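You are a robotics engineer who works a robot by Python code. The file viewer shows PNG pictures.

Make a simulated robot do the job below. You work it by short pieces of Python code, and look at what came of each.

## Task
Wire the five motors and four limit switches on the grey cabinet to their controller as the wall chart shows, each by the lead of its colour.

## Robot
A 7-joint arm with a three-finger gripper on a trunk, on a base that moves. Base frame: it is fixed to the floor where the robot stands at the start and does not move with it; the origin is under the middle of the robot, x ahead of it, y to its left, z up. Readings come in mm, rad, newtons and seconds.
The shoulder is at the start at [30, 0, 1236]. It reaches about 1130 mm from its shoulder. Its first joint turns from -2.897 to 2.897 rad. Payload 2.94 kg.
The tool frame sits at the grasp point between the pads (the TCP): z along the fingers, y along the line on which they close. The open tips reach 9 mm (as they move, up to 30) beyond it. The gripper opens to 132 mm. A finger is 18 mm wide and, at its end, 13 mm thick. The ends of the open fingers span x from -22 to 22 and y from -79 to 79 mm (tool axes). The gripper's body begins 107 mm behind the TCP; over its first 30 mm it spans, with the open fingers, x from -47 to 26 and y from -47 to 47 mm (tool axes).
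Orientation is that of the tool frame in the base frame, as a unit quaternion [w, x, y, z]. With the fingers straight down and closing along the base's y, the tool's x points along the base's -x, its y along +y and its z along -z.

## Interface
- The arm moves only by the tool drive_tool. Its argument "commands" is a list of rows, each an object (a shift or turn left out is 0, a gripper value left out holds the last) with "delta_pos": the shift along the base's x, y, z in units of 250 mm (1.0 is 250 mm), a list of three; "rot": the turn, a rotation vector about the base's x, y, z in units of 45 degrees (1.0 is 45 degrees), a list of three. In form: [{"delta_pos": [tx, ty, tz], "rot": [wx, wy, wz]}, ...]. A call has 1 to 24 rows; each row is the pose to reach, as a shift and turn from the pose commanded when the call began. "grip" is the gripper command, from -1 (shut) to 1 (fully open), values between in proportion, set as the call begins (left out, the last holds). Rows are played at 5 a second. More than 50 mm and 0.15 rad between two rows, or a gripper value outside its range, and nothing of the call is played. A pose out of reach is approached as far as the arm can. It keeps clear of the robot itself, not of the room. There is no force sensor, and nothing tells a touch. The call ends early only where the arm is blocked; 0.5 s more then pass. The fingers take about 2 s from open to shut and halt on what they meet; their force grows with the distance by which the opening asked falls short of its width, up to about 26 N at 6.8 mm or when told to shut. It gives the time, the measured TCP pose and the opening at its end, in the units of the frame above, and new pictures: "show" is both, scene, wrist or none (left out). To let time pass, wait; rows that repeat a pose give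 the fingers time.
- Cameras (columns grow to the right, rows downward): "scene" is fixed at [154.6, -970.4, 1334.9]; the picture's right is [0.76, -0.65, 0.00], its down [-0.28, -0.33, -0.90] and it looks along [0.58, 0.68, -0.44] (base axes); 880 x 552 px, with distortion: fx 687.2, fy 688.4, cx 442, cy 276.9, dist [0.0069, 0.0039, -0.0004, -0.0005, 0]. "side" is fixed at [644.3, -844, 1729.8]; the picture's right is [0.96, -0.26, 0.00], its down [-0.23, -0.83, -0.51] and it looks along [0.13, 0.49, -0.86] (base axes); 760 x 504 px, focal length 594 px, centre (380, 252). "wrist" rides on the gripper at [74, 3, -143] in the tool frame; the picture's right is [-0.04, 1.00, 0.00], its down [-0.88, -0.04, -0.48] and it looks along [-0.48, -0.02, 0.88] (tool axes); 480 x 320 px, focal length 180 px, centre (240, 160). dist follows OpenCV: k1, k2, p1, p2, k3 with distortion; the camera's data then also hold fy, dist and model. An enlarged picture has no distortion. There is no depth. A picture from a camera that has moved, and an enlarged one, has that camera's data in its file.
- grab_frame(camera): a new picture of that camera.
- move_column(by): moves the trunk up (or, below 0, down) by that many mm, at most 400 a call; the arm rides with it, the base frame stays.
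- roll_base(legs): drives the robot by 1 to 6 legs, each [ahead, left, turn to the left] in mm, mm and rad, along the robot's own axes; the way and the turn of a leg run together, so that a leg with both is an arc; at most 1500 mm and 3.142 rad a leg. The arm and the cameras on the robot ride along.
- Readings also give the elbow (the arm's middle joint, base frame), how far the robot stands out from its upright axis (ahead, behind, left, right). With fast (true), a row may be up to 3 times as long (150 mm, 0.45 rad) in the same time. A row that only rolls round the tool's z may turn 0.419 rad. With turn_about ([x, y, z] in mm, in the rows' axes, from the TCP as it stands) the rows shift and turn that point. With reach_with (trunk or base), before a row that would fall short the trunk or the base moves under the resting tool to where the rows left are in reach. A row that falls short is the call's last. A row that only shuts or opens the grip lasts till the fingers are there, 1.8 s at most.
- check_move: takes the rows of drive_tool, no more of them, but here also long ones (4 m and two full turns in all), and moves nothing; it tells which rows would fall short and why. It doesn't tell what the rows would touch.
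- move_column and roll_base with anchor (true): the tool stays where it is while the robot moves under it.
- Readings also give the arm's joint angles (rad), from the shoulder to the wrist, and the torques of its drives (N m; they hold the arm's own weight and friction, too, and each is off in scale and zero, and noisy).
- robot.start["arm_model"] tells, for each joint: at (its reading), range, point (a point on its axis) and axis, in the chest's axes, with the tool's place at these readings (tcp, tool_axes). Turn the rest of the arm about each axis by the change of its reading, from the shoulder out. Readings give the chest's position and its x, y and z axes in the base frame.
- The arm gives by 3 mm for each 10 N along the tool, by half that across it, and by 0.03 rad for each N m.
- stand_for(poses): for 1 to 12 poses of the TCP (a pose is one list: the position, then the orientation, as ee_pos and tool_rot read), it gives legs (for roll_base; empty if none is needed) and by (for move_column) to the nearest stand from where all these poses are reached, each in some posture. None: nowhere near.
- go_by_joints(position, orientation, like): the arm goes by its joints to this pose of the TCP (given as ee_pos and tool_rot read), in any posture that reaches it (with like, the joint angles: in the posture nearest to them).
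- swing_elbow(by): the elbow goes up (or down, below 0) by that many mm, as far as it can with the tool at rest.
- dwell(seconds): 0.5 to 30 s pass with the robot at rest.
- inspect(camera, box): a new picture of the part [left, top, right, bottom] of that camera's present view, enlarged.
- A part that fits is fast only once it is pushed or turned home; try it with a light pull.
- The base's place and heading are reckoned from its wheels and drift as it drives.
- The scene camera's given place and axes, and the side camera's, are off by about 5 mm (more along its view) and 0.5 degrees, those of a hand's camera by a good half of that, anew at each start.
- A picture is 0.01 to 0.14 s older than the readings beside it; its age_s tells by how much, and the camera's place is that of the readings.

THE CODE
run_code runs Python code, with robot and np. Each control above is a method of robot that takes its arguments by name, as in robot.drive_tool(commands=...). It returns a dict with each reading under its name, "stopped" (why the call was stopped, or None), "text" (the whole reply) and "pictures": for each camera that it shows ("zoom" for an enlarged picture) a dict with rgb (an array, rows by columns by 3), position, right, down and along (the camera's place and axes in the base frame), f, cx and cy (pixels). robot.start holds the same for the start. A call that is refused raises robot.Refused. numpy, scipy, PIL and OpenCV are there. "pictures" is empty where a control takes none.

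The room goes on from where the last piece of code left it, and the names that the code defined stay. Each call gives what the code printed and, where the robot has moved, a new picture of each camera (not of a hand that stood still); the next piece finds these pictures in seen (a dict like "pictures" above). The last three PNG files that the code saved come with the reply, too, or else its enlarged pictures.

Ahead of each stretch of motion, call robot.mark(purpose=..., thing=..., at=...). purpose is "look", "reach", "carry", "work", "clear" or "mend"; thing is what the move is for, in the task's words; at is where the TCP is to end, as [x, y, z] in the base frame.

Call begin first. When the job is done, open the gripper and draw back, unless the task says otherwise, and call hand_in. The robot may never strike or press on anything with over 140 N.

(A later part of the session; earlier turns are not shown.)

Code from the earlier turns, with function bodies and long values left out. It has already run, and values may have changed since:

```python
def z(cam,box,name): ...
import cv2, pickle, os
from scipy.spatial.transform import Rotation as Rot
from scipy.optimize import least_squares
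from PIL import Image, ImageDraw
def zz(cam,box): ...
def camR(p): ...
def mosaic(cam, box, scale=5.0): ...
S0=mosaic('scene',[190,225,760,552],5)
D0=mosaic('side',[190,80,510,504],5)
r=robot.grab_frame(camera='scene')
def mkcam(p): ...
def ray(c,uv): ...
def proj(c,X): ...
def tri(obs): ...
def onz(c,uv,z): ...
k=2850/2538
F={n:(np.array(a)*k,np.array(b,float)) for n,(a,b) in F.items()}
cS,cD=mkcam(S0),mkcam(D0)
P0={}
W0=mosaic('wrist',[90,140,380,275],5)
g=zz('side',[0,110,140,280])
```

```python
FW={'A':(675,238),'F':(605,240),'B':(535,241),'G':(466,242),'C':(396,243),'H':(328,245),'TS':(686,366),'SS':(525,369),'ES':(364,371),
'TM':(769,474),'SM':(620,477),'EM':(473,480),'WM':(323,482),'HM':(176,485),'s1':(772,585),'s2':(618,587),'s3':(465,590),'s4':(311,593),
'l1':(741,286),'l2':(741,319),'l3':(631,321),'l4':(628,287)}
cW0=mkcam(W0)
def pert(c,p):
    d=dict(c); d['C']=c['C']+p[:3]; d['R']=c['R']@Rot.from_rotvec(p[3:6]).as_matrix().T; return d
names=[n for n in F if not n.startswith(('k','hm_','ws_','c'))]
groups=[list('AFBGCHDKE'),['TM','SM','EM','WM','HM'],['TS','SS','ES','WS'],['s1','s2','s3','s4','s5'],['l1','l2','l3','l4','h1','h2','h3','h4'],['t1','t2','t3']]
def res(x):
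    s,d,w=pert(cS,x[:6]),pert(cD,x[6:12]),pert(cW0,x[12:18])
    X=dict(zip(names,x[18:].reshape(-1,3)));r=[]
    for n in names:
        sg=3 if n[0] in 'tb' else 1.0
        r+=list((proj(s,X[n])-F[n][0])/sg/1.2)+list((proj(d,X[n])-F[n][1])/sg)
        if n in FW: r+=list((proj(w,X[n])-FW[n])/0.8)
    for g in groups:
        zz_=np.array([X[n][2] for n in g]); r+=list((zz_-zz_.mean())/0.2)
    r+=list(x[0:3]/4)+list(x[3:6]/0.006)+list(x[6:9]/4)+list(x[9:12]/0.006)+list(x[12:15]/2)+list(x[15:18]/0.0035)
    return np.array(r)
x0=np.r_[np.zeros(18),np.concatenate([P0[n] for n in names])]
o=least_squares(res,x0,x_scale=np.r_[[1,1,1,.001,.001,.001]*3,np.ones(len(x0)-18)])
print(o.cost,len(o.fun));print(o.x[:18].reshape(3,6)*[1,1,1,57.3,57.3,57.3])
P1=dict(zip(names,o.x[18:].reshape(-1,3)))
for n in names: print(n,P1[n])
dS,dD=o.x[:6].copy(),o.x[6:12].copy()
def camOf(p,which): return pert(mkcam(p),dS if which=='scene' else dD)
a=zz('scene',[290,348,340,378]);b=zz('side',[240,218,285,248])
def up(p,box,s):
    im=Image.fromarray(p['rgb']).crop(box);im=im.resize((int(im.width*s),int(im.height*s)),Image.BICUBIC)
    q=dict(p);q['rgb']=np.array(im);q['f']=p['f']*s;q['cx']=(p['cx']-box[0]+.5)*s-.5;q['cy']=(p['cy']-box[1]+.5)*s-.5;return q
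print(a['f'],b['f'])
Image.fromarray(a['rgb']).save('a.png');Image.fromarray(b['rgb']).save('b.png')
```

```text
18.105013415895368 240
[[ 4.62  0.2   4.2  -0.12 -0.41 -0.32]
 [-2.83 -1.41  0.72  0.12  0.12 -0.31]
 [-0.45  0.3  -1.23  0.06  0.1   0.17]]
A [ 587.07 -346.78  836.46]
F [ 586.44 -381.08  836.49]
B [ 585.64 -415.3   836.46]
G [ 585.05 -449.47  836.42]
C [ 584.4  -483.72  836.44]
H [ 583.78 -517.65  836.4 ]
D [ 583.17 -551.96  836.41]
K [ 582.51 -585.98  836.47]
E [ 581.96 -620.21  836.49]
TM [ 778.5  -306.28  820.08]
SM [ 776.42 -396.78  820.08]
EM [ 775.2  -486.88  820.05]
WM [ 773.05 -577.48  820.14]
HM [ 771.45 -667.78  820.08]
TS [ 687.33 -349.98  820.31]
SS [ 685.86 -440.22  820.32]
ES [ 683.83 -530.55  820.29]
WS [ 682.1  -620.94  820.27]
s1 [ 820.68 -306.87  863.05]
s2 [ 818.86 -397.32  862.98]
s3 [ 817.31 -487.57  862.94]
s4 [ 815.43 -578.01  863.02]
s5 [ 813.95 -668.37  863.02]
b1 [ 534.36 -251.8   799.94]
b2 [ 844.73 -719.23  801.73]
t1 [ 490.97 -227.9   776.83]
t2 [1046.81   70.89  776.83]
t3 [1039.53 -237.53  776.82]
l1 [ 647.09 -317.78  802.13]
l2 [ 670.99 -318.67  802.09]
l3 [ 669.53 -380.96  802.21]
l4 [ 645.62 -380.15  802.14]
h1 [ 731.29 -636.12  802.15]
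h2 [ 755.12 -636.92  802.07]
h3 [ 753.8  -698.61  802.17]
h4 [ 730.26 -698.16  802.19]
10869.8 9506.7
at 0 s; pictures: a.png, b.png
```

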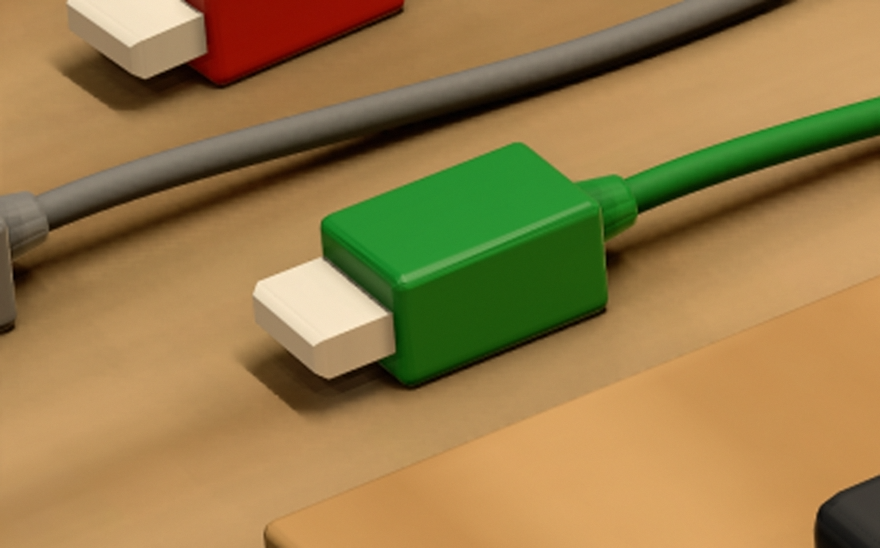

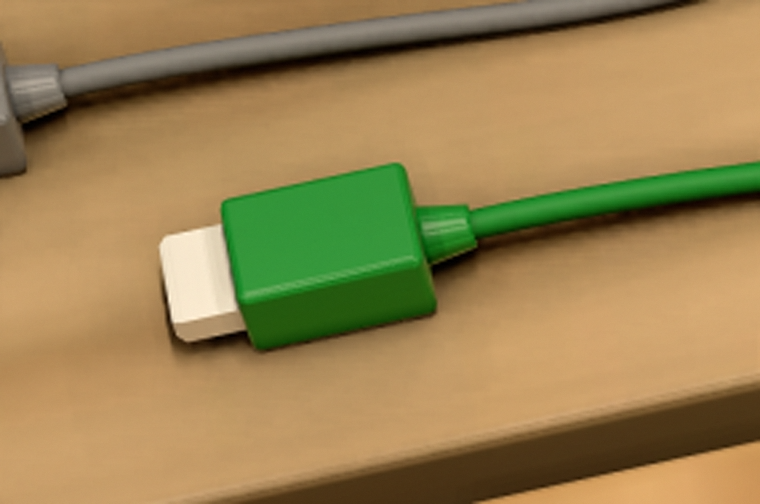

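```python
ca,cb=camOf(a,'scene'),camOf(b,'side')
pts={'fl':((321,216),(221,200)),'rl':((520,139),(404,161)),'rr':((602,201),(424,260)),'fr':((397,286),(239,301)),'bfr':((408,391),(256,352)),'brr':((608,311),(438,313)),
'ntl':((254,287),(160,238)),'nbl':((323,257),(221,224)),'nbr':((393,316),(238,311)),'nbrb':((396,352),(247,330)),'ntrb':((325,379),(183,342)),'sr':((630,200),(474,224))}
Q={}
for n,(u,v) in pts.items():
    Q[n],e=tri([(ca,u),(cb,v)]);print(n,Q[n],np.round(e[0],2))
cS,cD=camOf(S0,'scene'),camOf(D0,'side')
for n in ['k1','k2','k3','k4','hm_a','hm_b','hm_c','hm_d','ws_a','ws_b','ws_c','ws_d','c1','c2']:
    print(n,tri([(cS,F[n][0]),(cD,F[n][1])])[0])
a=zz('scene',[640,390,730,470]);b=zz('side',[415,408,485,465])
Image.fromarray(a['rgb']).save('a.png');Image.fromarray(b['rgb']).save('b.png')
```

```text
fl [ 571.59 -196.67  790.36] 0.02
rl [ 593.16 -196.61  789.86] 0.13
rr [ 593.04 -211.13  790.14] 0.12
fr [ 571.23 -210.7   789.75] 0.04
bfr [ 571.23 -210.78  778.41] 0.1
brr [ 592.78 -210.91  778.08] 0.01
ntl [ 563.58 -197.37  786.36] 0.15
nbl [ 570.83 -197.58  786.69] 0.12
nbr [ 570.76 -209.99  786.45] 0.14
nbrb [ 570.92 -209.95  782.32] 0.03
ntrb [ 563.47 -209.75  782.5 ] 0.05
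sr [ 599.54 -204.32  784.47] 0.27
k1 [ 546.5  -323.76  834.55]
k2 [ 608.81 -324.09  833.94]
k3 [ 602.53 -643.73  834.83]
k4 [ 540.32 -642.69  836.75]
hm_a [ 759.49 -654.58  817.41]
hm_b [ 785.64 -655.64  818.79]
hm_c [ 784.06 -680.29  819.27]
hm_d [ 757.71 -679.52  819.09]
ws_a [ 669.78 -607.45  818.36]
ws_b [ 695.46 -608.47  818.96]
ws_c [ 694.46 -633.78  820.32]
ws_d [ 668.52 -632.93  820.  ]
c1 [1041.05 -246.96  777.04]
c2 [ 491.18 -237.    777.69]
at 0 s; pictures: a.png, b.png
```

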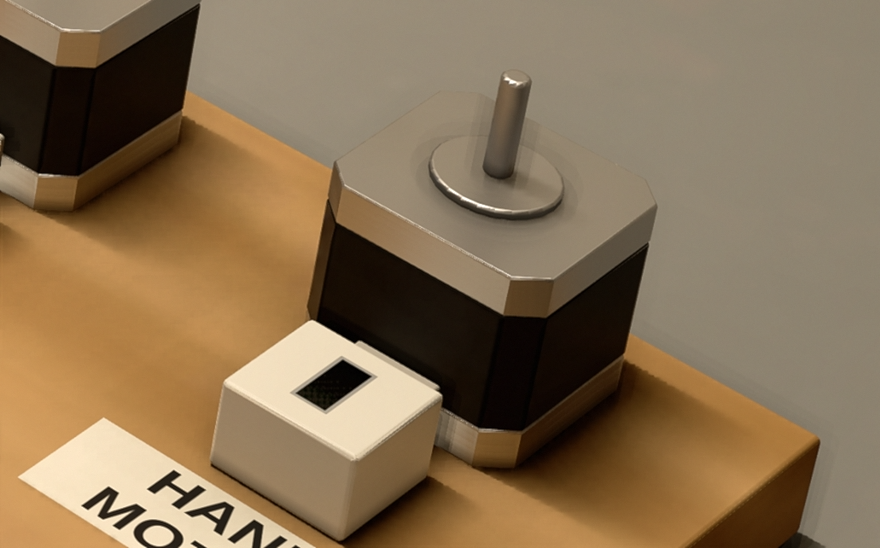

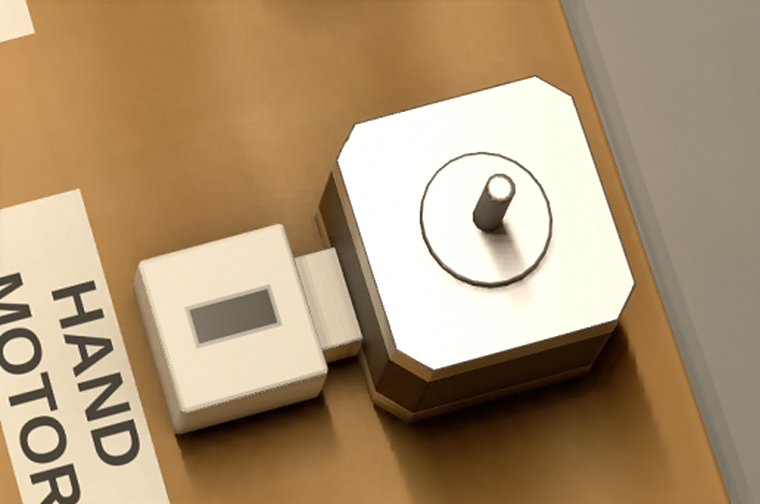

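```python
ca,cb=camOf(a,'scene'),camOf(b,'side')
pts={'m_fl':((336,162),(338,162)),'m_fr':((511,277),(394,347)),'m_rf':((552,279),(434,370)),'m_rr':((657,207),(617,321)),
'o1':((300,393),(190,310)),'o2':((343,360),(267,290)),'o3':((371,377),(277,321)),'o4':((326,409),(199,341)),
'r1':((293,392),(184,305)),'r2':((342,356),(272,284)),'r3':((377,376),(283,325)),'r4':((326,413),(196,347))}
for n,(u,v) in pts.items():
    X,e=tri([(ca,u),(cb,v)]);print(n,X,np.round(e[0],2))
a=zz('scene',[110,140,260,290]);b=zz('side',[50,150,140,280])
Image.fromarray(a['rgb']).save('a.png');Image.fromarray(b['rgb']).save('b.png')
Image.fromarray(robot.grab_frame(camera='wrist')['pictures']['wrist']['rgb']).resize((960,640),Image.BICUBIC).save('w.png')
```

```text
m_fl [ 791.95 -652.58  846.69] 1.54
m_fr [ 792.42 -684.25  842.05] 0.17
m_rf [ 797.47 -689.16  841.85] 0.15
m_rr [ 829.28 -689.99  841.38] 0.04
o1 [ 764.91 -665.4   820.65] 0.29
o2 [ 778.44 -665.4   820.25] 0.03
o3 [ 778.5  -670.71  819.96] 0.02
o4 [ 764.77 -670.57  820.59] 0.2
r1 [ 764.21 -664.42  820.66] 0.37
r2 [ 779.6  -664.57  819.94] 0.08
r3 [ 779.18 -671.53  820.26] 0.12
r4 [ 763.94 -671.24  820.56] 0.07
at 0 s; pictures: a.png, b.png, w.png
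```

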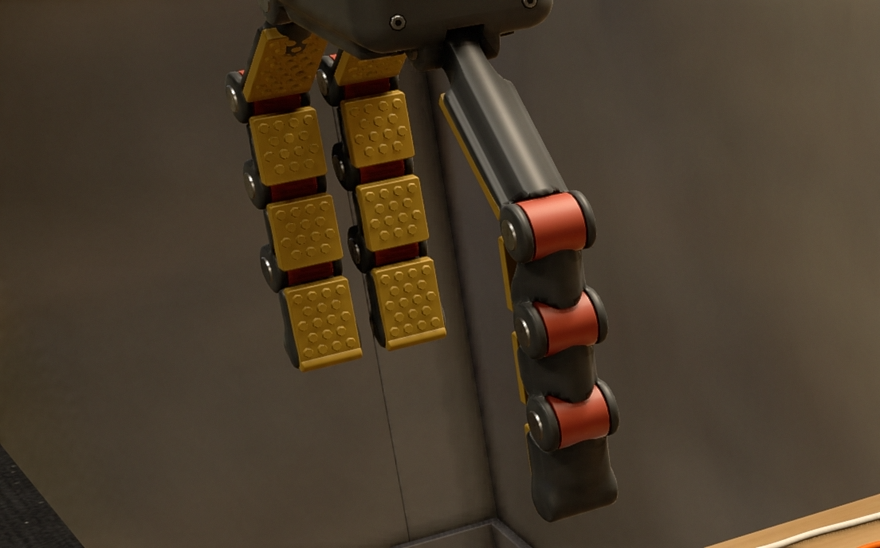

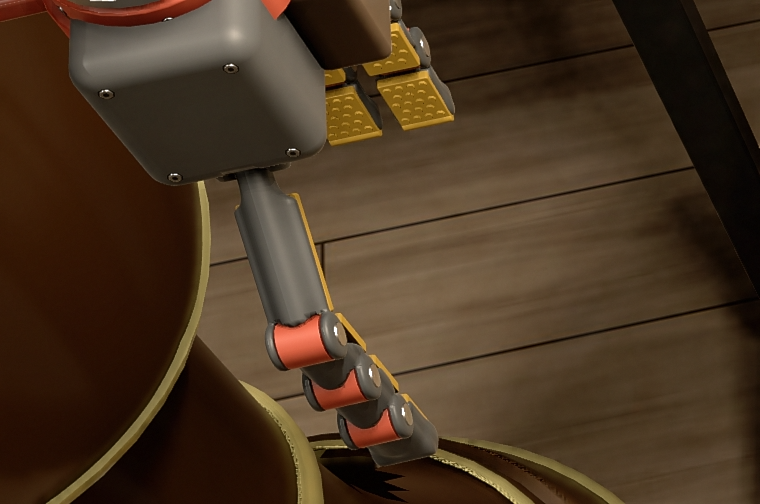

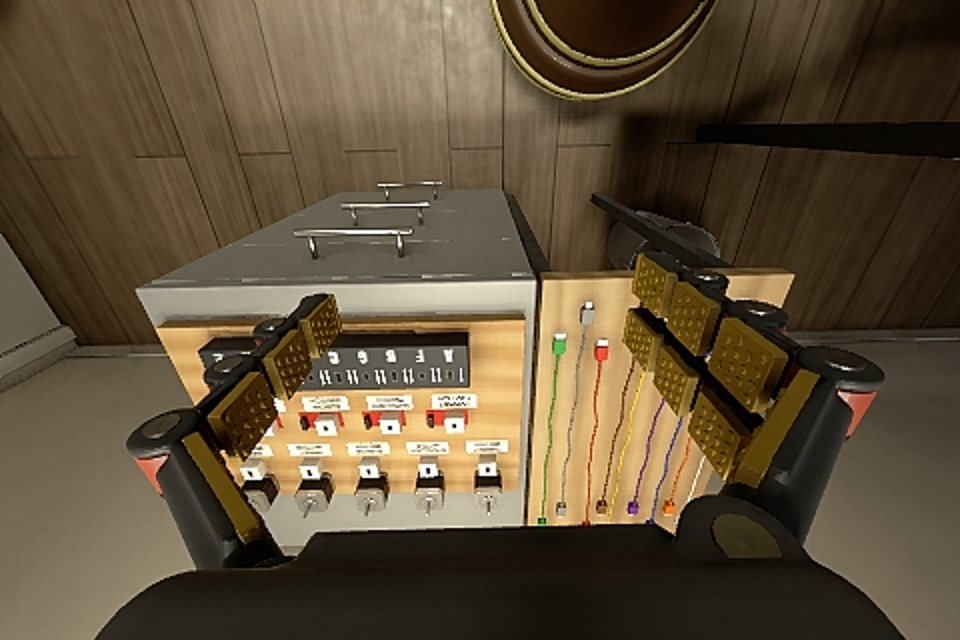

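```python
AM=robot.start['arm_model']
Jp=np.array(AM['point'],float);Ja=np.array(AM['axis'],float);Ja/=np.linalg.norm(Ja,axis=1)[:,None];Q0=np.array(AM['at']);RNG=np.array(AM['range'])
TCP0=np.array(AM['tcp']);TR0=np.array(AM['tool_axes']).T
def fk(q,pts=False):
    R=np.eye(3);t=np.zeros(3);P=[];A=[]
    for i in range(7):
        p=R@Jp[i]+t;a=R@Ja[i];P.append(p);A.append(a)
        Ri=Rot.from_rotvec(a*(q[i]-Q0[i])).as_matrix();R=Ri@R;t=Ri@(t-p)+p
    if pts: return R@TCP0+t,R@TR0,np.array(P),np.array(A)
    return R@TCP0+t,R@TR0
def ik(p,R,q0,chest,yaw=0,it=60):
    Rc=Rot.from_euler('z',yaw).as_matrix();p=Rc.T@(p-chest);R=Rc.T@R
    q=np.array(q0,float)
    for _ in range(it):
        x,Rx,P,A=fk(q,True)
        e=np.r_[(p-x)/300,Rot.from_matrix(R@Rx.T).as_rotvec()]
        if np.linalg.norm(e)<1e-4:break
        J=np.vstack([np.cross(A,x-P).T/300,A.T])
        d=J.T@np.linalg.solve(J@J.T+1e-3*np.eye(6),e)
        d*=min(1,0.3/np.abs(d).max());q=np.clip(q+d,RNG[:,0],RNG[:,1])
    return q,np.linalg.norm(e)
def toolR(u,w,th,cam=-1):
    # u: plug nose direction, w: side of the hand; th: tilt (deg); cam=-1: camera on the cable side
    u=np.array(u,float);w=np.array(w,float);t=np.radians(th)
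    zt=np.sin(t)*u-np.cos(t)*w;xt=cam*(np.cos(t)*u+np.sin(t)*w)
    return np.array([xt,np.cross(zt,xt),zt]).T
def quat(R): q=Rot.from_matrix(R).as_quat(); return [q[3],q[0],q[1],q[2]]
def qR(q): return Rot.from_quat([q[1],q[2],q[3],q[0]]).as_matrix()
# plug top-face centres in the side mosaic
PL={'white':((250,259),(1152,85)),'orange':((156,337),(1074,157)),'blue':((300,367),(1213,172)),'purple':((175,456),(1117,267)),'yellow':((362,496),(1304,300)),'brown':((180,566),(1145,371)),'red':((353,630),(1300,379)),'grey':((216,715),(1207,505)),'green':((345,760),(1339,546))}
for n,(a_,b_) in PL.items(): print(n,onz(cD,a_,790),onz(cD,b_,790))
Z=np.array([0,0,1.]);X_=np.array([1.,0,0]);Y_=np.array([0,1.,0])
tests={'pickfarG':([990,-207,785],toolR(X_,Z,30)),'pickfarW':([985,45,785],toolR(X_,Z,30)),'picknearW':([590,45,785],toolR(-X_,Z,30)),
'HM+':([771,-668,832],toolR(-Z,Y_,30)),'TM+':([778,-306,832],toolR(-Z,Y_,30)),'HM-':([771,-668,832],toolR(-Z,-Y_,30)),'behind':([930,-600,785],toolR(X_,Z,15)),'behind2':([930,-350,785],toolR(X_,Z,15)),
'E+':([582,-620,858],toolR(-Z,Y_,15)),'A+':([587,-347,858],toolR(-Z,Y_,15)),'Cx':([585,-483,858],toolR(-Z,-X_,15))}
for ch in ([3,0,1236],[100,-300,1150],[130,-350,1150]):
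    print(ch)
    for n,(p,R) in tests.items():
        p=np.array(p,float)-R[:,2]*28
        best=None
        for s in ([.3,.5,.5,1,0,1,0],[.3,.5,.5,1,1.2,1,0],[.3,.5,.5,1,-1.2,1,0],[.3,.5,.5,1,0,1,2.5],[.3,.5,.5,1,0,1,-2.5]):
            q,e=ik(p,R,s,np.array(ch,float))
            if best is None or e<best[1]-1e-3:best=(q,e)
        print('  ',n,best[0],round(best[1],3),round(np.linalg.norm(p-R[:,2]*268-ch-np.array([27,0,0]))))
```

```text
white [586.3   52.45 790.  ] [979.64  45.17 790.  ]
orange [542.56  20.81 790.  ] [934.7   13.87 790.  ]
blue [597.   -11.08 790.  ] [989.2  -10.52 790.  ]
purple [541.33 -43.1  790.  ] [933.96 -50.38 790.  ]
yellow [609.98 -83.33 790.  ] [1003.1   -88.62  790.  ]
brown [535.5  -97.97 790.  ] [ 928.34 -106.84  790.  ]
red [ 595.46 -146.56  790.  ] [ 987.74 -127.97  790.  ]
grey [ 538.71 -171.34  790.  ] [ 931.33 -178.67  790.  ]
green [ 582.39 -204.68  790.  ] [ 974.88 -211.86  790.  ]
[3, 0, 1236]
   pickfarG [ 0.25  1.64  0.07  0.23  0.19  0.7  -0.37] 0.0 860
   pickfarW [-0.05  1.34  0.36  0.42 -0.05  0.5   0.09] 0.0 831
   picknearW [-0.06  0.97  0.59  0.87  0.03  1.24 -3.  ] 0.098 736
   HM+ [ 0.51  2.04 -0.28  0.08 -1.09  0.98 -1.6 ] 0.069 885
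   TM+ [ 0.07  1.25  0.43  0.68 -1.22  1.16 -0.87] 0.0 792
   HM- [ 0.9   1.88 -0.24  0.14  0.5   2.01  0.71] 1.094 1212
   behind [ 0.63  1.86 -0.25  0.13  0.13  1.16 -0.65] 0.546 1032
   behind2 [ 0.4   1.62 -0.11  0.46  0.12  0.93 -0.46] 0.153 910
   E+ [ 0.55  1.04  0.71  0.87 -1.93  1.08 -0.51] 0.0 712
   A+ [ 0.11  0.89  0.79  1.14 -1.59  1.29 -0.33] 0.0 636
   Cx [1.06 0.85 0.85 1.11 1.98 1.16 0.31] 0.0 630
[100, -300, 1150]
   pickfarG [-0.13  0.81  0.66  0.84 -0.2   0.32  0.3 ] 0.0 729
   pickfarW [-0.45  1.05  0.49  0.59 -0.41  0.57  0.75] 0.0 797
   picknearW [-0.51  0.96  0.2   1.29  0.27  1.18 -2.8 ] 0.0 710
   HM+ [ 0.17  0.78  0.68  1.07 -1.38  1.05 -0.71] 0.0 675
   TM+ [-0.37  0.91  0.55  1.   -0.97  1.38 -0.65] 0.0 718
   HM- [ 0.77  1.64 -0.12  0.44  0.71  1.89  0.78] 0.148 913
   behind [ 0.39  1.01  0.46  0.67  0.14  0.77 -0.48] 0.0 790
   behind2 [ 0.07  0.8   0.6   0.88  0.03  0.61 -0.1 ] 0.0 732
   E+ [ 0.08  0.51  0.95  1.49 -1.59  1.3  -0.2 ] 0.0 505
   A+ [-0.48  0.64  0.81  1.41 -1.04  1.45 -0.26] 0.0 561
   Cx [ 0.82  0.09  1.4   1.73  2.34  1.37 -0.06] 0.0 331
[130, -350, 1150]
   pickfarG [-0.2   0.74  0.72  0.89 -0.35  0.3   0.51] 0.0 708
   pickfarW [-0.52  1.04  0.51  0.6  -0.46  0.59  0.86] 0.0 794
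   picknearW [-0.59  0.96  0.21  1.28  0.31  1.16 -2.74] 0.0 711
   HM+ [ 0.1   0.7   0.74  1.17 -1.36  1.08 -0.62] 0.0 640
   TM+ [-0.45  0.89  0.56  1.02 -0.91  1.41 -0.6 ] 0.0 710
   HM- [0.75 1.58 0.04 0.35 0.74 1.93 0.81] 0.0 858
   behind [ 0.35  0.84  0.58  0.84  0.15  0.65 -0.45] 0.0 744
   behind2 [ 0.    0.7   0.66  0.97  0.    0.54 -0.  ] 0.0 701
   E+ [-0.03  0.47  0.98  1.56 -1.5   1.31 -0.14] 0.0 477
   A+ [-0.59  0.64  0.81  1.41 -0.94  1.47 -0.24] 0.0 561
   Cx [ 0.76 -0.01  1.52  1.8   2.41  1.43 -0.11] 0.0 290
at 0 s; pictures: none, as the robot has not moved
```

```python
LOG=[]
def upd(r):
    global LAST
    LAST=r;LOG.append({k:v for k,v in r.items() if k not in('pictures','text')});return r
def pose(): return np.array(LAST['ee_pos'],float),qR(LAST['tool_rot'])
def st():
    print({k:LAST.get(k) for k in('time','stopped','ee_pos','tool_rot','grip_width','joint angles')})
robot.mark(purpose='reach',thing='green lead',at=[495,-605,970])
upd(robot.roll_base(legs=[[100,-300,0]]));st()
upd(robot.move_column(by=-80));st()
print(LAST['text'])
```

```text
{'time': 2.6, 'stopped': None, 'ee_pos': [496.3, -610.4, 1050.5], 'tool_rot': [-0.001, 0.001, 1.0, 0.002], 'grip_width': 132.2, 'joint angles': [0.698, 0.098, 0.506, 1.868, 0.002, 0.67, -0.7]}
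{'time': 4.1, 'stopped': None, 'ee_pos': [496.1, -610.1, 972.3], 'tool_rot': [-0.001, 0.001, 1.0, 0.001], 'grip_width': 132.2, 'joint angles': [0.698, 0.096, 0.511, 1.864, 0.002, 0.668, -0.7]}
time: 4.1
ee_pos: [496.1, -610.1, 972.3]
tool_rot: [-0.001, 0.001, 1.0, 0.001]
grip_width: 132.2
joint angles: [0.698, 0.096, 0.511, 1.864, 0.002, 0.668, -0.7]
joint torques: [-0.01, -20.06, -16.95, -8.97, 0.12, 0.08, -0.06]
elbow: [271.9, -423.5, 1539.5]
trunk travel left (down, up): [-220.0, 320.0]
robot x, y, heading: [96.7, -304.5, -0.002]
stands out: [462.0, 270.0, 272.0, 393.0]
chest position: [105.1, -306.4, 1155.4]
chest axes: [[1.0, 0.0005, -0.0029], [-0.0005, 1.0, 0.0011], [0.0029, -0.0011, 1.0]]
at 4 s; pictures: scene, wrist, side
```

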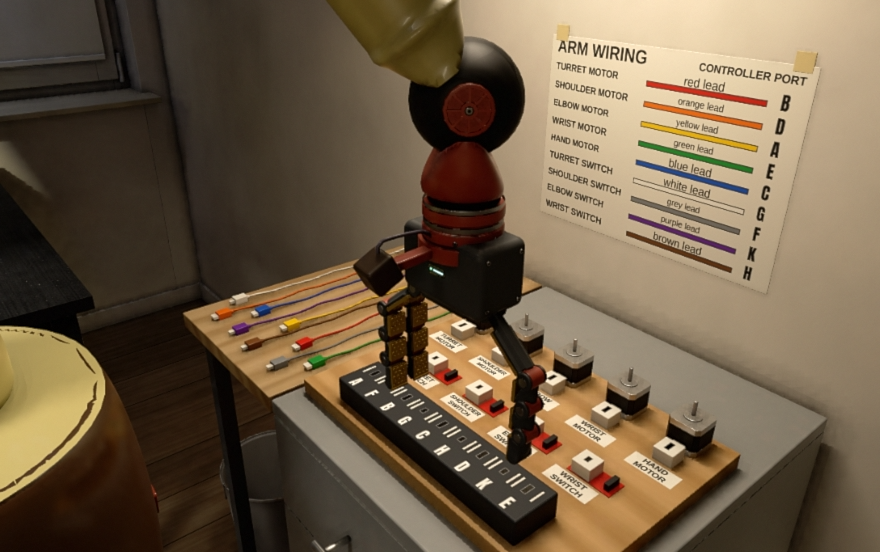

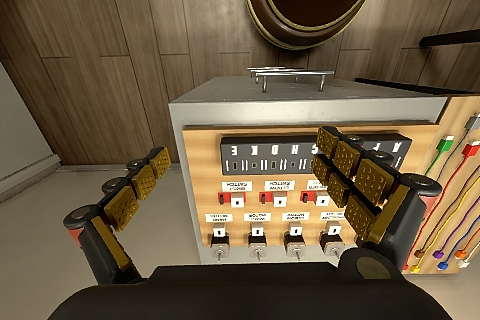

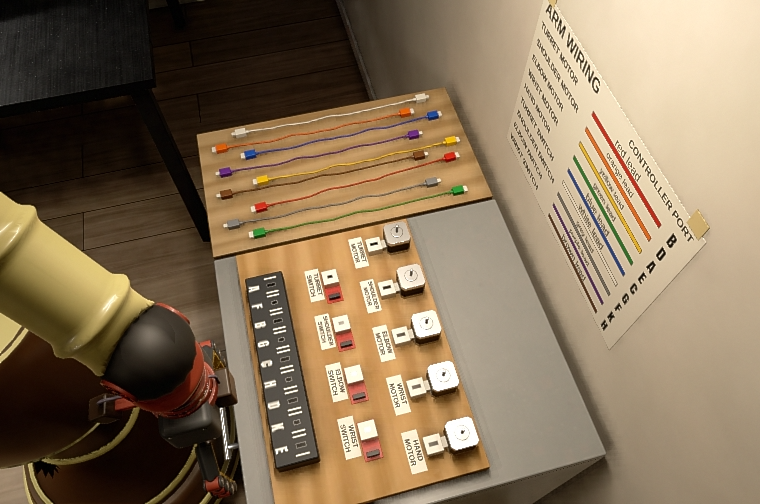

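```python
def gray(p):
    if 'g' not in p: p['g']=cv2.cvtColor(p['rgb'],cv2.COLOR_RGB2GRAY).astype(np.float32)
    return p['g']
def rect(p,c,X,hw,res=0.25,e1=X_,e2=Y_,color=False):
    a=np.arange(-hw[0],hw[0]+1e-6,res);b=np.arange(-hw[1],hw[1]+1e-6,res)
    A,B=np.meshgrid(a,b,indexing='ij')
    P=X+A[...,None]*e1+B[...,None]*e2
    uv=proj(c,P.reshape(-1,3)).reshape(A.shape+(2,)).astype(np.float32)-0.5
    H,W=p['rgb'].shape[:2]
    ok=(uv[...,0].min()>1)&(uv[...,1].min()>1)&(uv[...,0].max()<W-2)&(uv[...,1].max()<H-2)
    return cv2.remap(p['rgb'] if color else gray(p),uv[...,0],uv[...,1],cv2.INTER_LINEAR),ok
def match(p,c,L,sr=5,res=0.25):
    if ((L['X']-c['C'])@c['R'][2])<30: return None
    im,ok=rect(p,c,L['X'],(L['hw'][0]+sr,L['hw'][1]+sr),res)
    if not ok: return None
    m=cv2.matchTemplate(cv2.GaussianBlur(im,(0,0),1.2),L['T'],cv2.TM_CCOEFF_NORMED)
    i,j=np.unravel_index(m.argmax(),m.shape)
    if i in(0,m.shape[0]-1) or j in(0,m.shape[1]-1): return None
    di=.5*(m[i-1,j]-m[i+1,j])/(m[i-1,j]-2*m[i,j]+m[i+1,j]);dj=.5*(m[i,j-1]-m[i,j+1])/(m[i,j-1]-2*m[i,j]+m[i,j+1])
    d=np.array([(i+di)*res-sr,(j+dj)*res-sr,0])
    return proj(c,L['X']+d),m[i,j],d
LM={}
def addlm(n,X,hw,p,c,grp):
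    T,ok=rect(p,c,X,hw);LM[n]=dict(X=np.array(X),hw=hw,T=cv2.GaussianBlur(T,(0,0),1.2),grp=grp)
for n in 'AFBGCHDKE':
    addlm(n,P1[n],(13,15),D0,cD,'ctl');addlm('L'+n,P1[n]+[-28,0,0],(10,9),D0,cD,'ctl')
for n in ['TM','SM','EM','WM','HM','TS','SS','ES','WS']:
    addlm(n,P1[n],(10,9),S0,cS,'dev')
    c0=P1[n]+([-29,0,0] if n[1]=='M' else [-29,0,0]);c0[2]=802.1
    addlm('La'+n,c0+[0,14,0],(10,14),D0,cD,'lab');addlm('Lb'+n,c0+[0,-14,0],(10,14),D0,cD,'lab')
W1=mosaic('wrist',[170,120,420,270],5)
tl=[rect(D0,cD,LM[n]['X'],(14,16),color=True)[0] for n in LM]
Image.fromarray(np.vstack([np.hstack(tl[i:i+9]) for i in range(0,45,9)])).save('a.png')
def observe(p,c,sr=5,thr=0.85):
    o={}
    for n,L in LM.items():
        m=match(p,c,L,sr)
        if m is not None and m[1]>thr:o[n]=m
    return o
for nm,p,c in(('S0',S0,cS),('D0',D0,cD),('W0',W0,cW0),('W1',W1,mkcam(W1))):
    o=observe(p,c,8);print(nm,len(o),np.mean([m[2] for m in o.values()],0),np.std([m[2] for m in o.values()],0),np.mean([m[1] for m in o.values()]))
```

```text
S0 45 [-0.14 -0.12  0.  ] [0.15 0.12 0.  ] 0.99404913
D0 43 [0.03 0.02 0.  ] [0.07 0.06 0.  ] 0.9980231
W0 32 [ 2.78 -2.22  0.  ] [0.65 0.79 0.  ] 0.9835515
W1 27 [ 0.21 -0.65  0.  ] [0.56 0.48 0.  ] 0.9894211
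at 4 s; pictures: a.png
```

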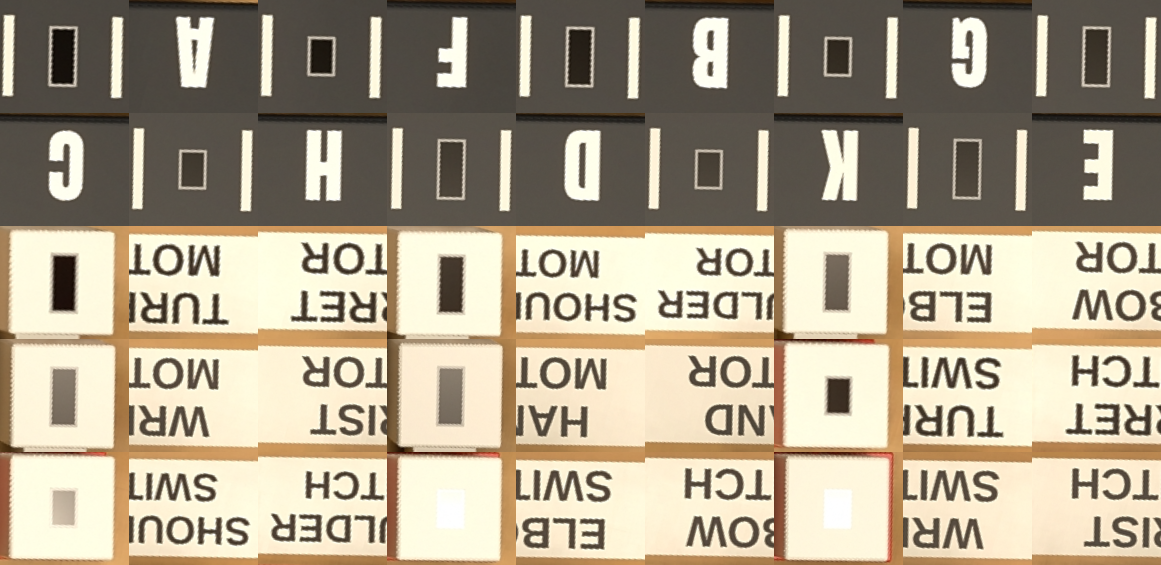

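```python
SOCK=list('AFBGCHDKE')+['TM','SM','EM','WM','HM','TS','SS','ES','WS']
for n in SOCK:
    p,c=(D0,cD) if len(n)==1 else (S0,cS)
    for it in range(2):
        L=LM[n];T,_=rect(p,c,L['X'],(9,6));Lf=dict(X=L['X'],hw=(9,6),T=cv2.GaussianBlur(T,(0,0),1.2)[::-1,::-1].copy())
        m=match(p,c,Lf,2);addlm(n,L['X']+m[2]/2,L['hw'],p,c,L['grp'])
# nominal wrist mount
Rt0=qR(robot.start['tool_rot']);Rt1=pose()[1]
RCT=Rot.from_matrix([mkcam(W0)['R']@Rt0,mkcam(W1)['R']@Rt1]).mean().as_matrix()
PCT=np.mean([Rt0.T@(W0['position']-robot.start['ee_pos']),Rt1.T@(W1['position']-pose()[0])],0);print(RCT,PCT)
VIEWS=[]
FIX={'scene':{n:m[0] for n,m in observe(S0,cS).items()},'side':{n:m[0] for n,m in observe(D0,cD).items()}}
cS0,cD0=mkcam(S0),mkcam(D0)
dW=np.zeros(6)
def wcam(p,d=None,e=np.zeros(6)):
    d=dW if d is None else d
    c=mkcam(p) if 'along' in p else p;Rt=c['R'].T@RCT
    return pert(c,np.r_[Rt@d[:3]+e[:3],Rt@d[3:]+e[3:]])
def addview(p,sr=6,sig=1.0):
    o=observe(p,wcam(p),sr,0.88)
    if len(o)>=4: VIEWS.append(dict(c=mkcam(p),o={n:m[0] for n,m in o.items()},sig=sig))
    if o: print('view',len(o),np.mean([m[2] for m in o.values()],0),np.std([m[2] for m in o.values()],0))
    return o
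addview(W0,8,2.0);addview(W1,8)
LN=list(LM);EXTRA=['t1','t2','t3','s1','s2','s3','s4','s5']
def BA():
    global dS,dD,dW,cS,cD,VE
    N=len(LN);nv=len(VIEWS);idx={n:i for i,n in enumerate(LN)};gi=np.array([['ctl','dev','lab'].index(LM[n]['grp']) for n in LN])
    def pk(o): return np.array([idx[n] for n in o]),np.array(list(o.values()))
    fs,fd=pk(FIX['scene']),pk(FIX['side']);vs=[pk(v['o']) for v in VIEWS]
    def un(x): return np.c_[x[21+6*nv:21+6*nv+2*N].reshape(N,2),x[18:21][gi]],x[21+6*nv+2*N:].reshape(-1,3)
    def res(x):
        X,E=un(x);s,d=pert(cS0,x[:6]),pert(cD0,x[6:12])
        r=[(proj(s,X[fs[0]])-fs[1]).ravel()/.4,(proj(d,X[fd[0]])-fd[1]).ravel()/.4]
        r+=[(proj(s,E)-np.array([F[n][0] for n in EXTRA])).ravel()/2.5,(proj(d,E)-np.array([F[n][1] for n in EXTRA])).ravel()/2.5,(E[:3,2]-E[:3,2].mean())/.3]
        for i,v in enumerate(VIEWS):
            e=x[21+6*i:27+6*i];c=wcam(v['c'],x[12:18],e)
            r+=[(proj(c,X[vs[i][0]])-vs[i][1]).ravel()/(.5*c['f']/900),e[:3]/(.5*v['sig']),e[3:]/(.002*v['sig'])]
        r+=[x[0:3]/4,x[3:6]/.006,x[6:9]/4,x[9:12]/.006,x[12:15]/2,x[15:18]/.0035]
        return np.concatenate(r)
    x0=np.r_[dS,dD,dW,[LM[n]['X'][2] for n in('A','TM','LaTM')],np.zeros(6*nv),np.array([LM[n]['X'][:2] for n in LN]).ravel(),np.array([P1[n] for n in EXTRA]).ravel()]
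    sc=np.ones(len(x0));
    for i in list(range(3))+[3.5+j for j in range(nv)]: sc[int(i*6)+3:int(i*6)+6]=.001
    o=least_squares(res,x0,x_scale=sc,loss='soft_l1');x=o.x
    dS,dD,dW=x[:6],x[6:12],x[12:18];X,E=un(x);VE=x[21:21+6*nv].reshape(-1,6)
    for n,p in zip(LN,X):LM[n]['X']=p
    for n,p in zip(EXTRA,E):P1[n]=p
    cS,cD=pert(cS0,dS),pert(cD0,dD)
    sd=np.sqrt(np.diag(np.linalg.inv(o.jac.T@o.jac)))
    u=[1,1,1,57.3,57.3,57.3]
    print('cost',round(o.cost,1),len(o.fun),'\n',x[:18].reshape(3,6)*u,'\nsd W',sd[12:18]*u,'z',x[18:21],sd[18],'table',E[:3,2].mean(),'\nviews',VE*u)
    print('E',LM['E']['X'],'WM',LM['WM']['X'],'A',LM['A']['X'])
BA()
```

```text
[[-0.04  1.   -0.  ]
 [-0.88 -0.04 -0.48]
 [-0.48 -0.02  0.88]] [  74.29    4.33 -141.49]
view 32 [ 2.78 -2.22  0.  ] [0.65 0.79 0.  ]
view 27 [ 0.21 -0.66  0.  ] [0.56 0.48 0.  ]
cost 13.1 359 
 [[ 2.09  0.57  4.58 -0.14 -0.45 -0.46]
 [-2.26 -1.02  1.64  0.03  0.24 -0.38]
 [-0.03  0.1   1.37  0.01  0.01 -0.  ]] 
sd W [1.77 1.71 2.29 0.1  0.1  0.16] z [836.48 820.54 802.45] 2.7122951324543503 table 777.9212445047069 
views [[-1.19 -0.27 -0.64  0.    0.03  0.08]
 [ 0.21  0.07  0.06 -0.   -0.   -0.02]]
E [ 580.88 -620.94  836.48] WM [ 772.51 -578.77  820.54] A [ 586.46 -347.82  836.48]
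at 4 s; pictures: none, as the robot has not moved
```

```python
print(Rt0.T@(W0['position']-robot.start['ee_pos']),Rt1.T@(W1['position']-pose()[0]))
def zpt(cam,X,half,aspect=True):
    # enlarged picture round world point X, half = half-height in mm
    b=robot.start['pictures'][cam]
    if cam=='wrist':
        g=robot.grab_frame(camera='wrist')['pictures']['wrist'];c=wcam(g)
    else: c=camOf(b,cam)
    uv=proj(c,X);h=half*c['f']/((np.array(X)-c['C'])@c['R'][2]);H,W=b['rgb'].shape[:2]
    h=min(max(h,H/12),H/2-1);w=h*W/H
    u=np.clip(uv[0],w,W-w);v=np.clip(uv[1],h,H-h)
    p=zz(cam,[u-w,v-h,u+w,v+h]);p['cam']=wcam(p) if cam=='wrist' else camOf(p,cam);return p
def draw(p,segs,col=(0,255,255),dots=()):
    im=p['rgb'].copy()
    for a,b in segs:
        A,B=proj(p['cam'],a)-.5,proj(p['cam'],b)-.5
        cv2.line(im,tuple(np.round(A*16).astype(int)),tuple(np.round(B*16).astype(int)),col,1,cv2.LINE_AA,4)
    for d in dots:
        A=proj(p['cam'],d)-.5;cv2.circle(im,tuple(np.round(A*16).astype(int)),40,(255,0,255),1,cv2.LINE_AA,4)
    return im
def boxsegs(O,R,lo,hi):
    c=[O+R@np.array([x,y,z_]) for x in(lo[0],hi[0]) for y in(lo[1],hi[1]) for z_ in(lo[2],hi[2])]
    return [(c[i],c[j]) for i in range(8) for j in range(i+1,8) if bin(i^j).count('1')==1]
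def padsegs(p,R,g,tip):
    s=[]
    for x0,x1,y in((-22,-4,g/2),(4,22,g/2),(-9,9,-g/2)): s+=boxsegs(p,R,(x0,y,tip-20),(x1,y,tip))
    return s
def save(ims,name,cols=None):
    cols=cols or len(ims);h=max(i.shape[0] for i in ims)
    rows=[np.hstack([np.pad(i,((0,h-i.shape[0]),(0,0),(0,0))) for i in ims[k:k+cols]]) for k in range(0,len(ims),cols)]
    w=max(r.shape[1] for r in rows)
    Image.fromarray(np.vstack([np.pad(r,((0,0),(0,w-r.shape[1]),(0,0))) for r in rows])).save(name+'.png')
p,R=pose();sg=padsegs(p,R,132.2,9)
v=[zpt('scene',p+R@[0,66,0],25),zpt('side',p+R@[0,-66,0],25),zpt('wrist',p+R@[0,66,0],30),zpt('wrist',p+R@[0,-66,0],30)]
save([draw(q,sg) for q in v],'a',2)
```

```text
[  73.79    4.74 -142.24] [  74.79    3.93 -140.74]
at 4 s; pictures: a.png
```

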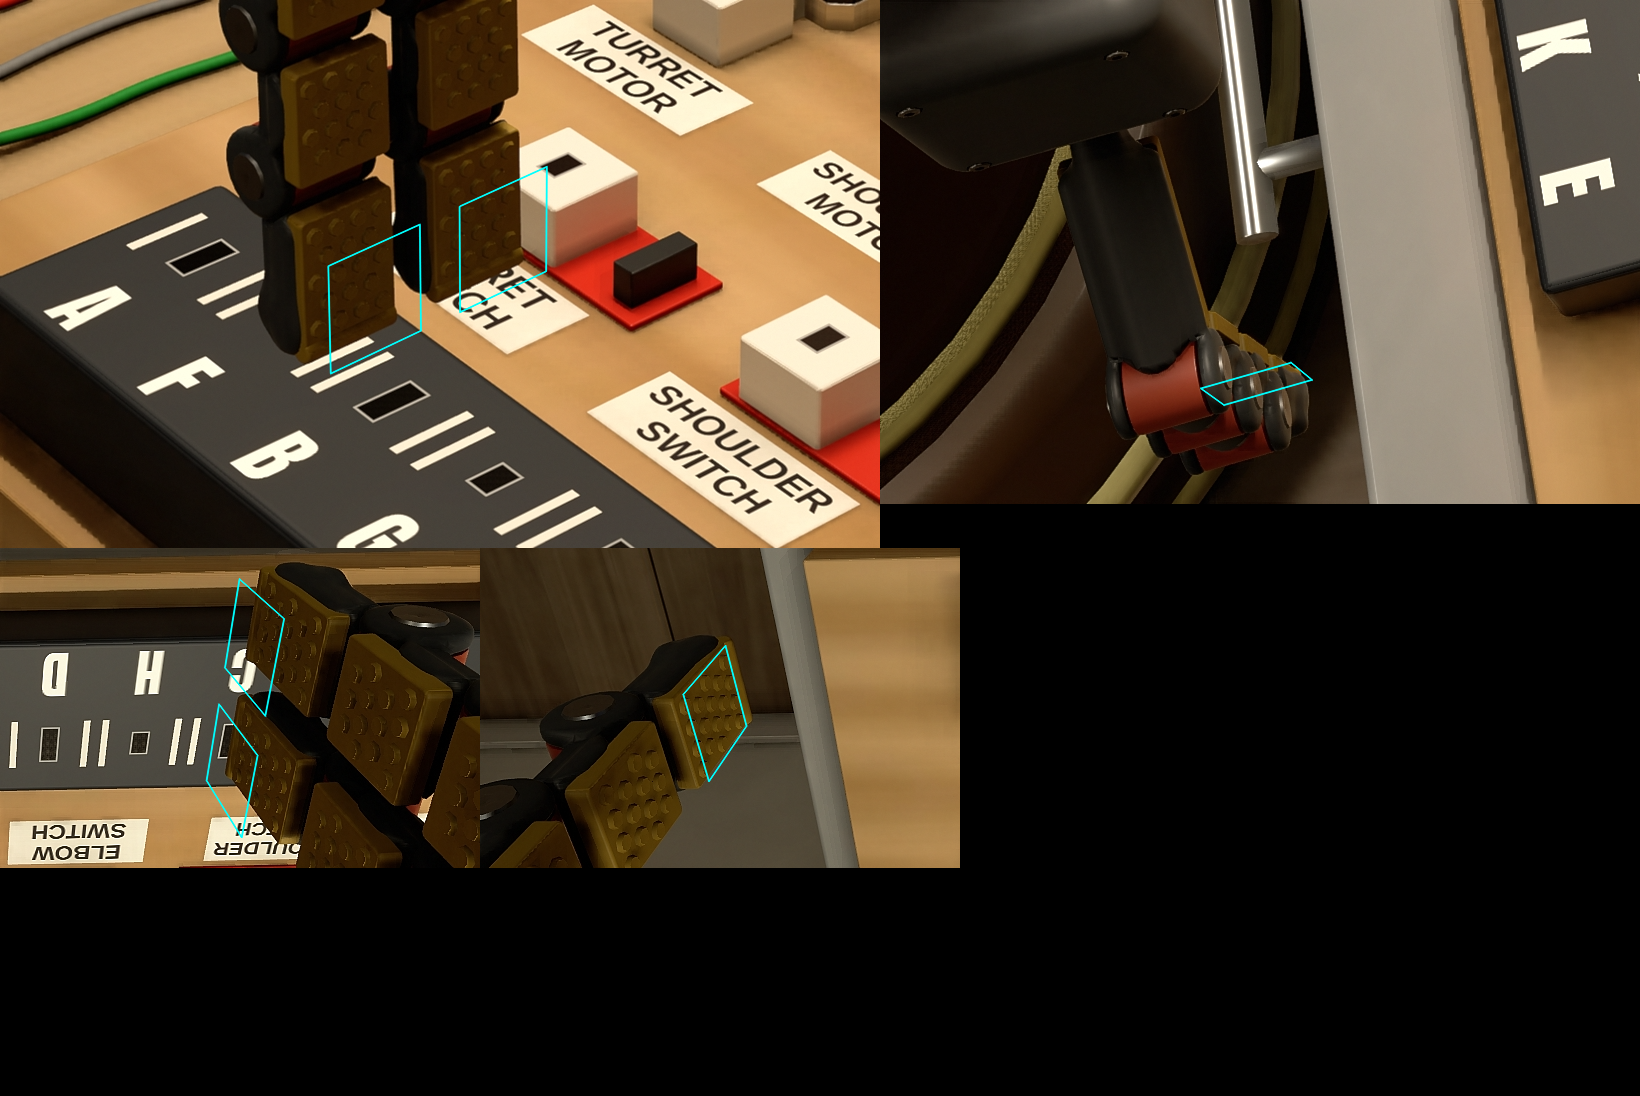

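```python
PCT=np.array([74,3,-143.])
def tool_from_cam(g=None):
    g=g or robot.grab_frame(camera='wrist')['pictures']['wrist'];c=mkcam(g);R=c['R'].T@RCT
    return c['C']-R@PCT,R
p,R=tool_from_cam();print(p,pose()[0],[tool_from_cam()[0] for i in range(2)])
for a_,b_ in(((300,362),(260,21)),((396,320),(246,104)),((432,302),(236,150)),((522,258),(226,224))):
    X,e=tri([(v[0]['cam'],a_),(v[2]['cam'],b_)]);print(R.T@(X-p),e[0])
t=zpt('scene',p+R@[0,-70,-5],25);Image.fromarray(draw(t,padsegs(p,R,132.2,9))).save('a.png')
```

```text
[ 495.24 -608.98  970.01] [ 496.1 -610.1  972.3] [array([ 495.24, -608.98,  970.01]), array([ 495.24, -608.98,  970.01])]
[24.03 67.93  4.76] 0.6054497419121031
[ 6.91 67.23  4.3 ] 0.5008873264226688
[-1.88 67.36  4.47] 0.62064547419778
[-19.64  67.52   4.19] 0.2662319334507935
at 4 s; pictures: a.png
```

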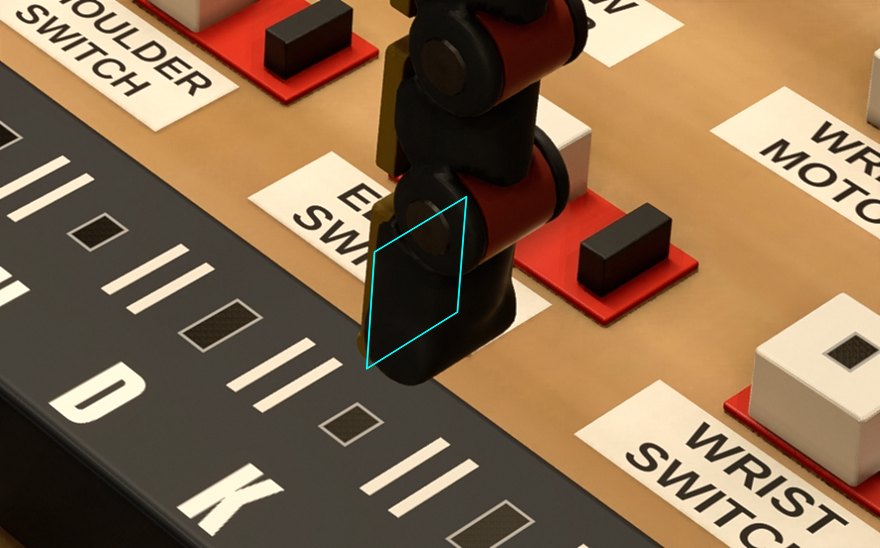

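```python
TIPS=[((22,66,9),(300,362),(260,21)),((4,66,9),(396,320),(246,104)),((-4,66,9),(432,302),(236,150)),((-22,66,9),(522,258),(226,224))]
TOBS=[(1,'scene',mkcam(v[0]),np.array(T,float),a_) for T,a_,b_ in TIPS]+[(1,'wrist',mkcam(v[2]),np.array(T,float),b_) for T,a_,b_ in TIPS]
TOBS+=[(1,'wrist',mkcam(v[3]),np.array([9,-66,9.]),(253,92)),(1,'wrist',mkcam(v[3]),np.array([-9,-66,9.]),(271,173))]
def BA(verbose=True):
    global dS,dD,dW,cS,cD,VE
    N=len(LN);nv=len(VIEWS);idx={n:i for i,n in enumerate(LN)};gi=np.array([['ctl','dev','lab'].index(LM[n]['grp']) for n in LN])
    def pk(o): return np.array([idx[n] for n in o]),np.array(list(o.values()))
    fs,fd=pk(FIX['scene']),pk(FIX['side']);vs=[pk(v['o']) for v in VIEWS]
    def un(x): return np.c_[x[21+6*nv:21+6*nv+2*N].reshape(N,2),x[18:21][gi]],x[21+6*nv+2*N:].reshape(-1,3)
    def res(x):
        X,E=un(x);s,d=pert(cS0,x[:6]),pert(cD0,x[6:12])
        r=[(proj(s,X[fs[0]])-fs[1]).ravel()/.4,(proj(d,X[fd[0]])-fd[1]).ravel()/.4]
        r+=[(proj(s,E)-np.array([F[n][0] for n in EXTRA])).ravel()/2.5,(proj(d,E)-np.array([F[n][1] for n in EXTRA])).ravel()/2.5,(E[:3,2]-E[:3,2].mean())/.3]
        for i,v in enumerate(VIEWS):
            e=x[21+6*i:27+6*i];c=wcam(v['c'],x[12:18],e)
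            r+=[(proj(c,X[vs[i][0]])-vs[i][1]).ravel()/(.5*c['f']/900),e[:3]/(.7*v['sig']),e[3:]/(.002*v['sig'])]
        for i,cam,c0,T,uv in TOBS:
            e=x[21+6*i:27+6*i];cw=pert(VIEWS[i]['c'],e);Rt=cw['R'].T@RCT;Xw=cw['C']+Rt@(T-PCT)
            c=wcam(c0,x[12:18],e) if cam=='wrist' else pert(c0,x[:6] if cam=='scene' else x[6:12])
            r+=[(proj(c,Xw)-uv)/c['f']*np.linalg.norm(Xw-c['C'])/0.7]
        r+=[x[0:3]/5,x[3:6]/.007,x[6:9]/5,x[9:12]/.007,x[12:15]/3,x[15:18]/.004]
        return np.concatenate(r)
    x0=np.r_[dS,dD,dW,[LM[n]['X'][2] for n in('A','TM','LaTM')],np.zeros(6*nv),np.array([LM[n]['X'][:2] for n in LN]).ravel(),np.array([P1[n] for n in EXTRA]).ravel()]
    sc=np.ones(len(x0));
    for i in list(range(3))+[3.5+j for j in range(nv)]: sc[int(i*6)+3:int(i*6)+6]=.001
    o=least_squares(res,x0,x_scale=sc,loss='soft_l1');x=o.x
    dS,dD,dW=x[:6],x[6:12],x[12:18];X,E=un(x);VE=x[21:21+6*nv].reshape(-1,6)
    for n,p in zip(LN,X):LM[n]['X']=p
    for n,p in zip(EXTRA,E):P1[n]=p
    cS,cD=pert(cS0,dS),pert(cD0,dD)
    sd=np.sqrt(np.diag(np.linalg.inv(o.jac.T@o.jac)))
    u=[1,1,1,57.3,57.3,57.3]
    print('cost',round(o.cost,1),len(o.fun),'\n',x[:18].reshape(3,6)*u,'\nsd W',sd[12:18]*u,'z',x[18:21],sd[18],'table',E[:3,2].mean(),'\nviews',VE*u)
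    print('E',LM['E']['X'],'WM',LM['WM']['X'],'A',LM['A']['X'])
BA()
```

```text
cost 17.1 379 
 [[ 3.1  -0.57  0.58 -0.15 -0.46 -0.57]
 [-0.62 -2.38 -1.71 -0.01  0.23 -0.47]
 [-2.01 -1.27  5.83  0.01 -0.01  0.12]] 
sd W [0.49 0.51 0.57 0.1  0.11 0.17] z [832.   816.06 797.95] 1.206522662491199 table 773.4286136932968 
views [[-0.81 -0.07 -0.68  0.    0.02  0.11]
 [ 0.14  0.07  0.18 -0.02 -0.01 -0.  ]]
E [ 582.98 -622.68  832.  ] WM [ 774.87 -580.83  816.06] A [ 589.03 -349.42  832.  ]
at 4 s; pictures: none, as the robot has not moved
```

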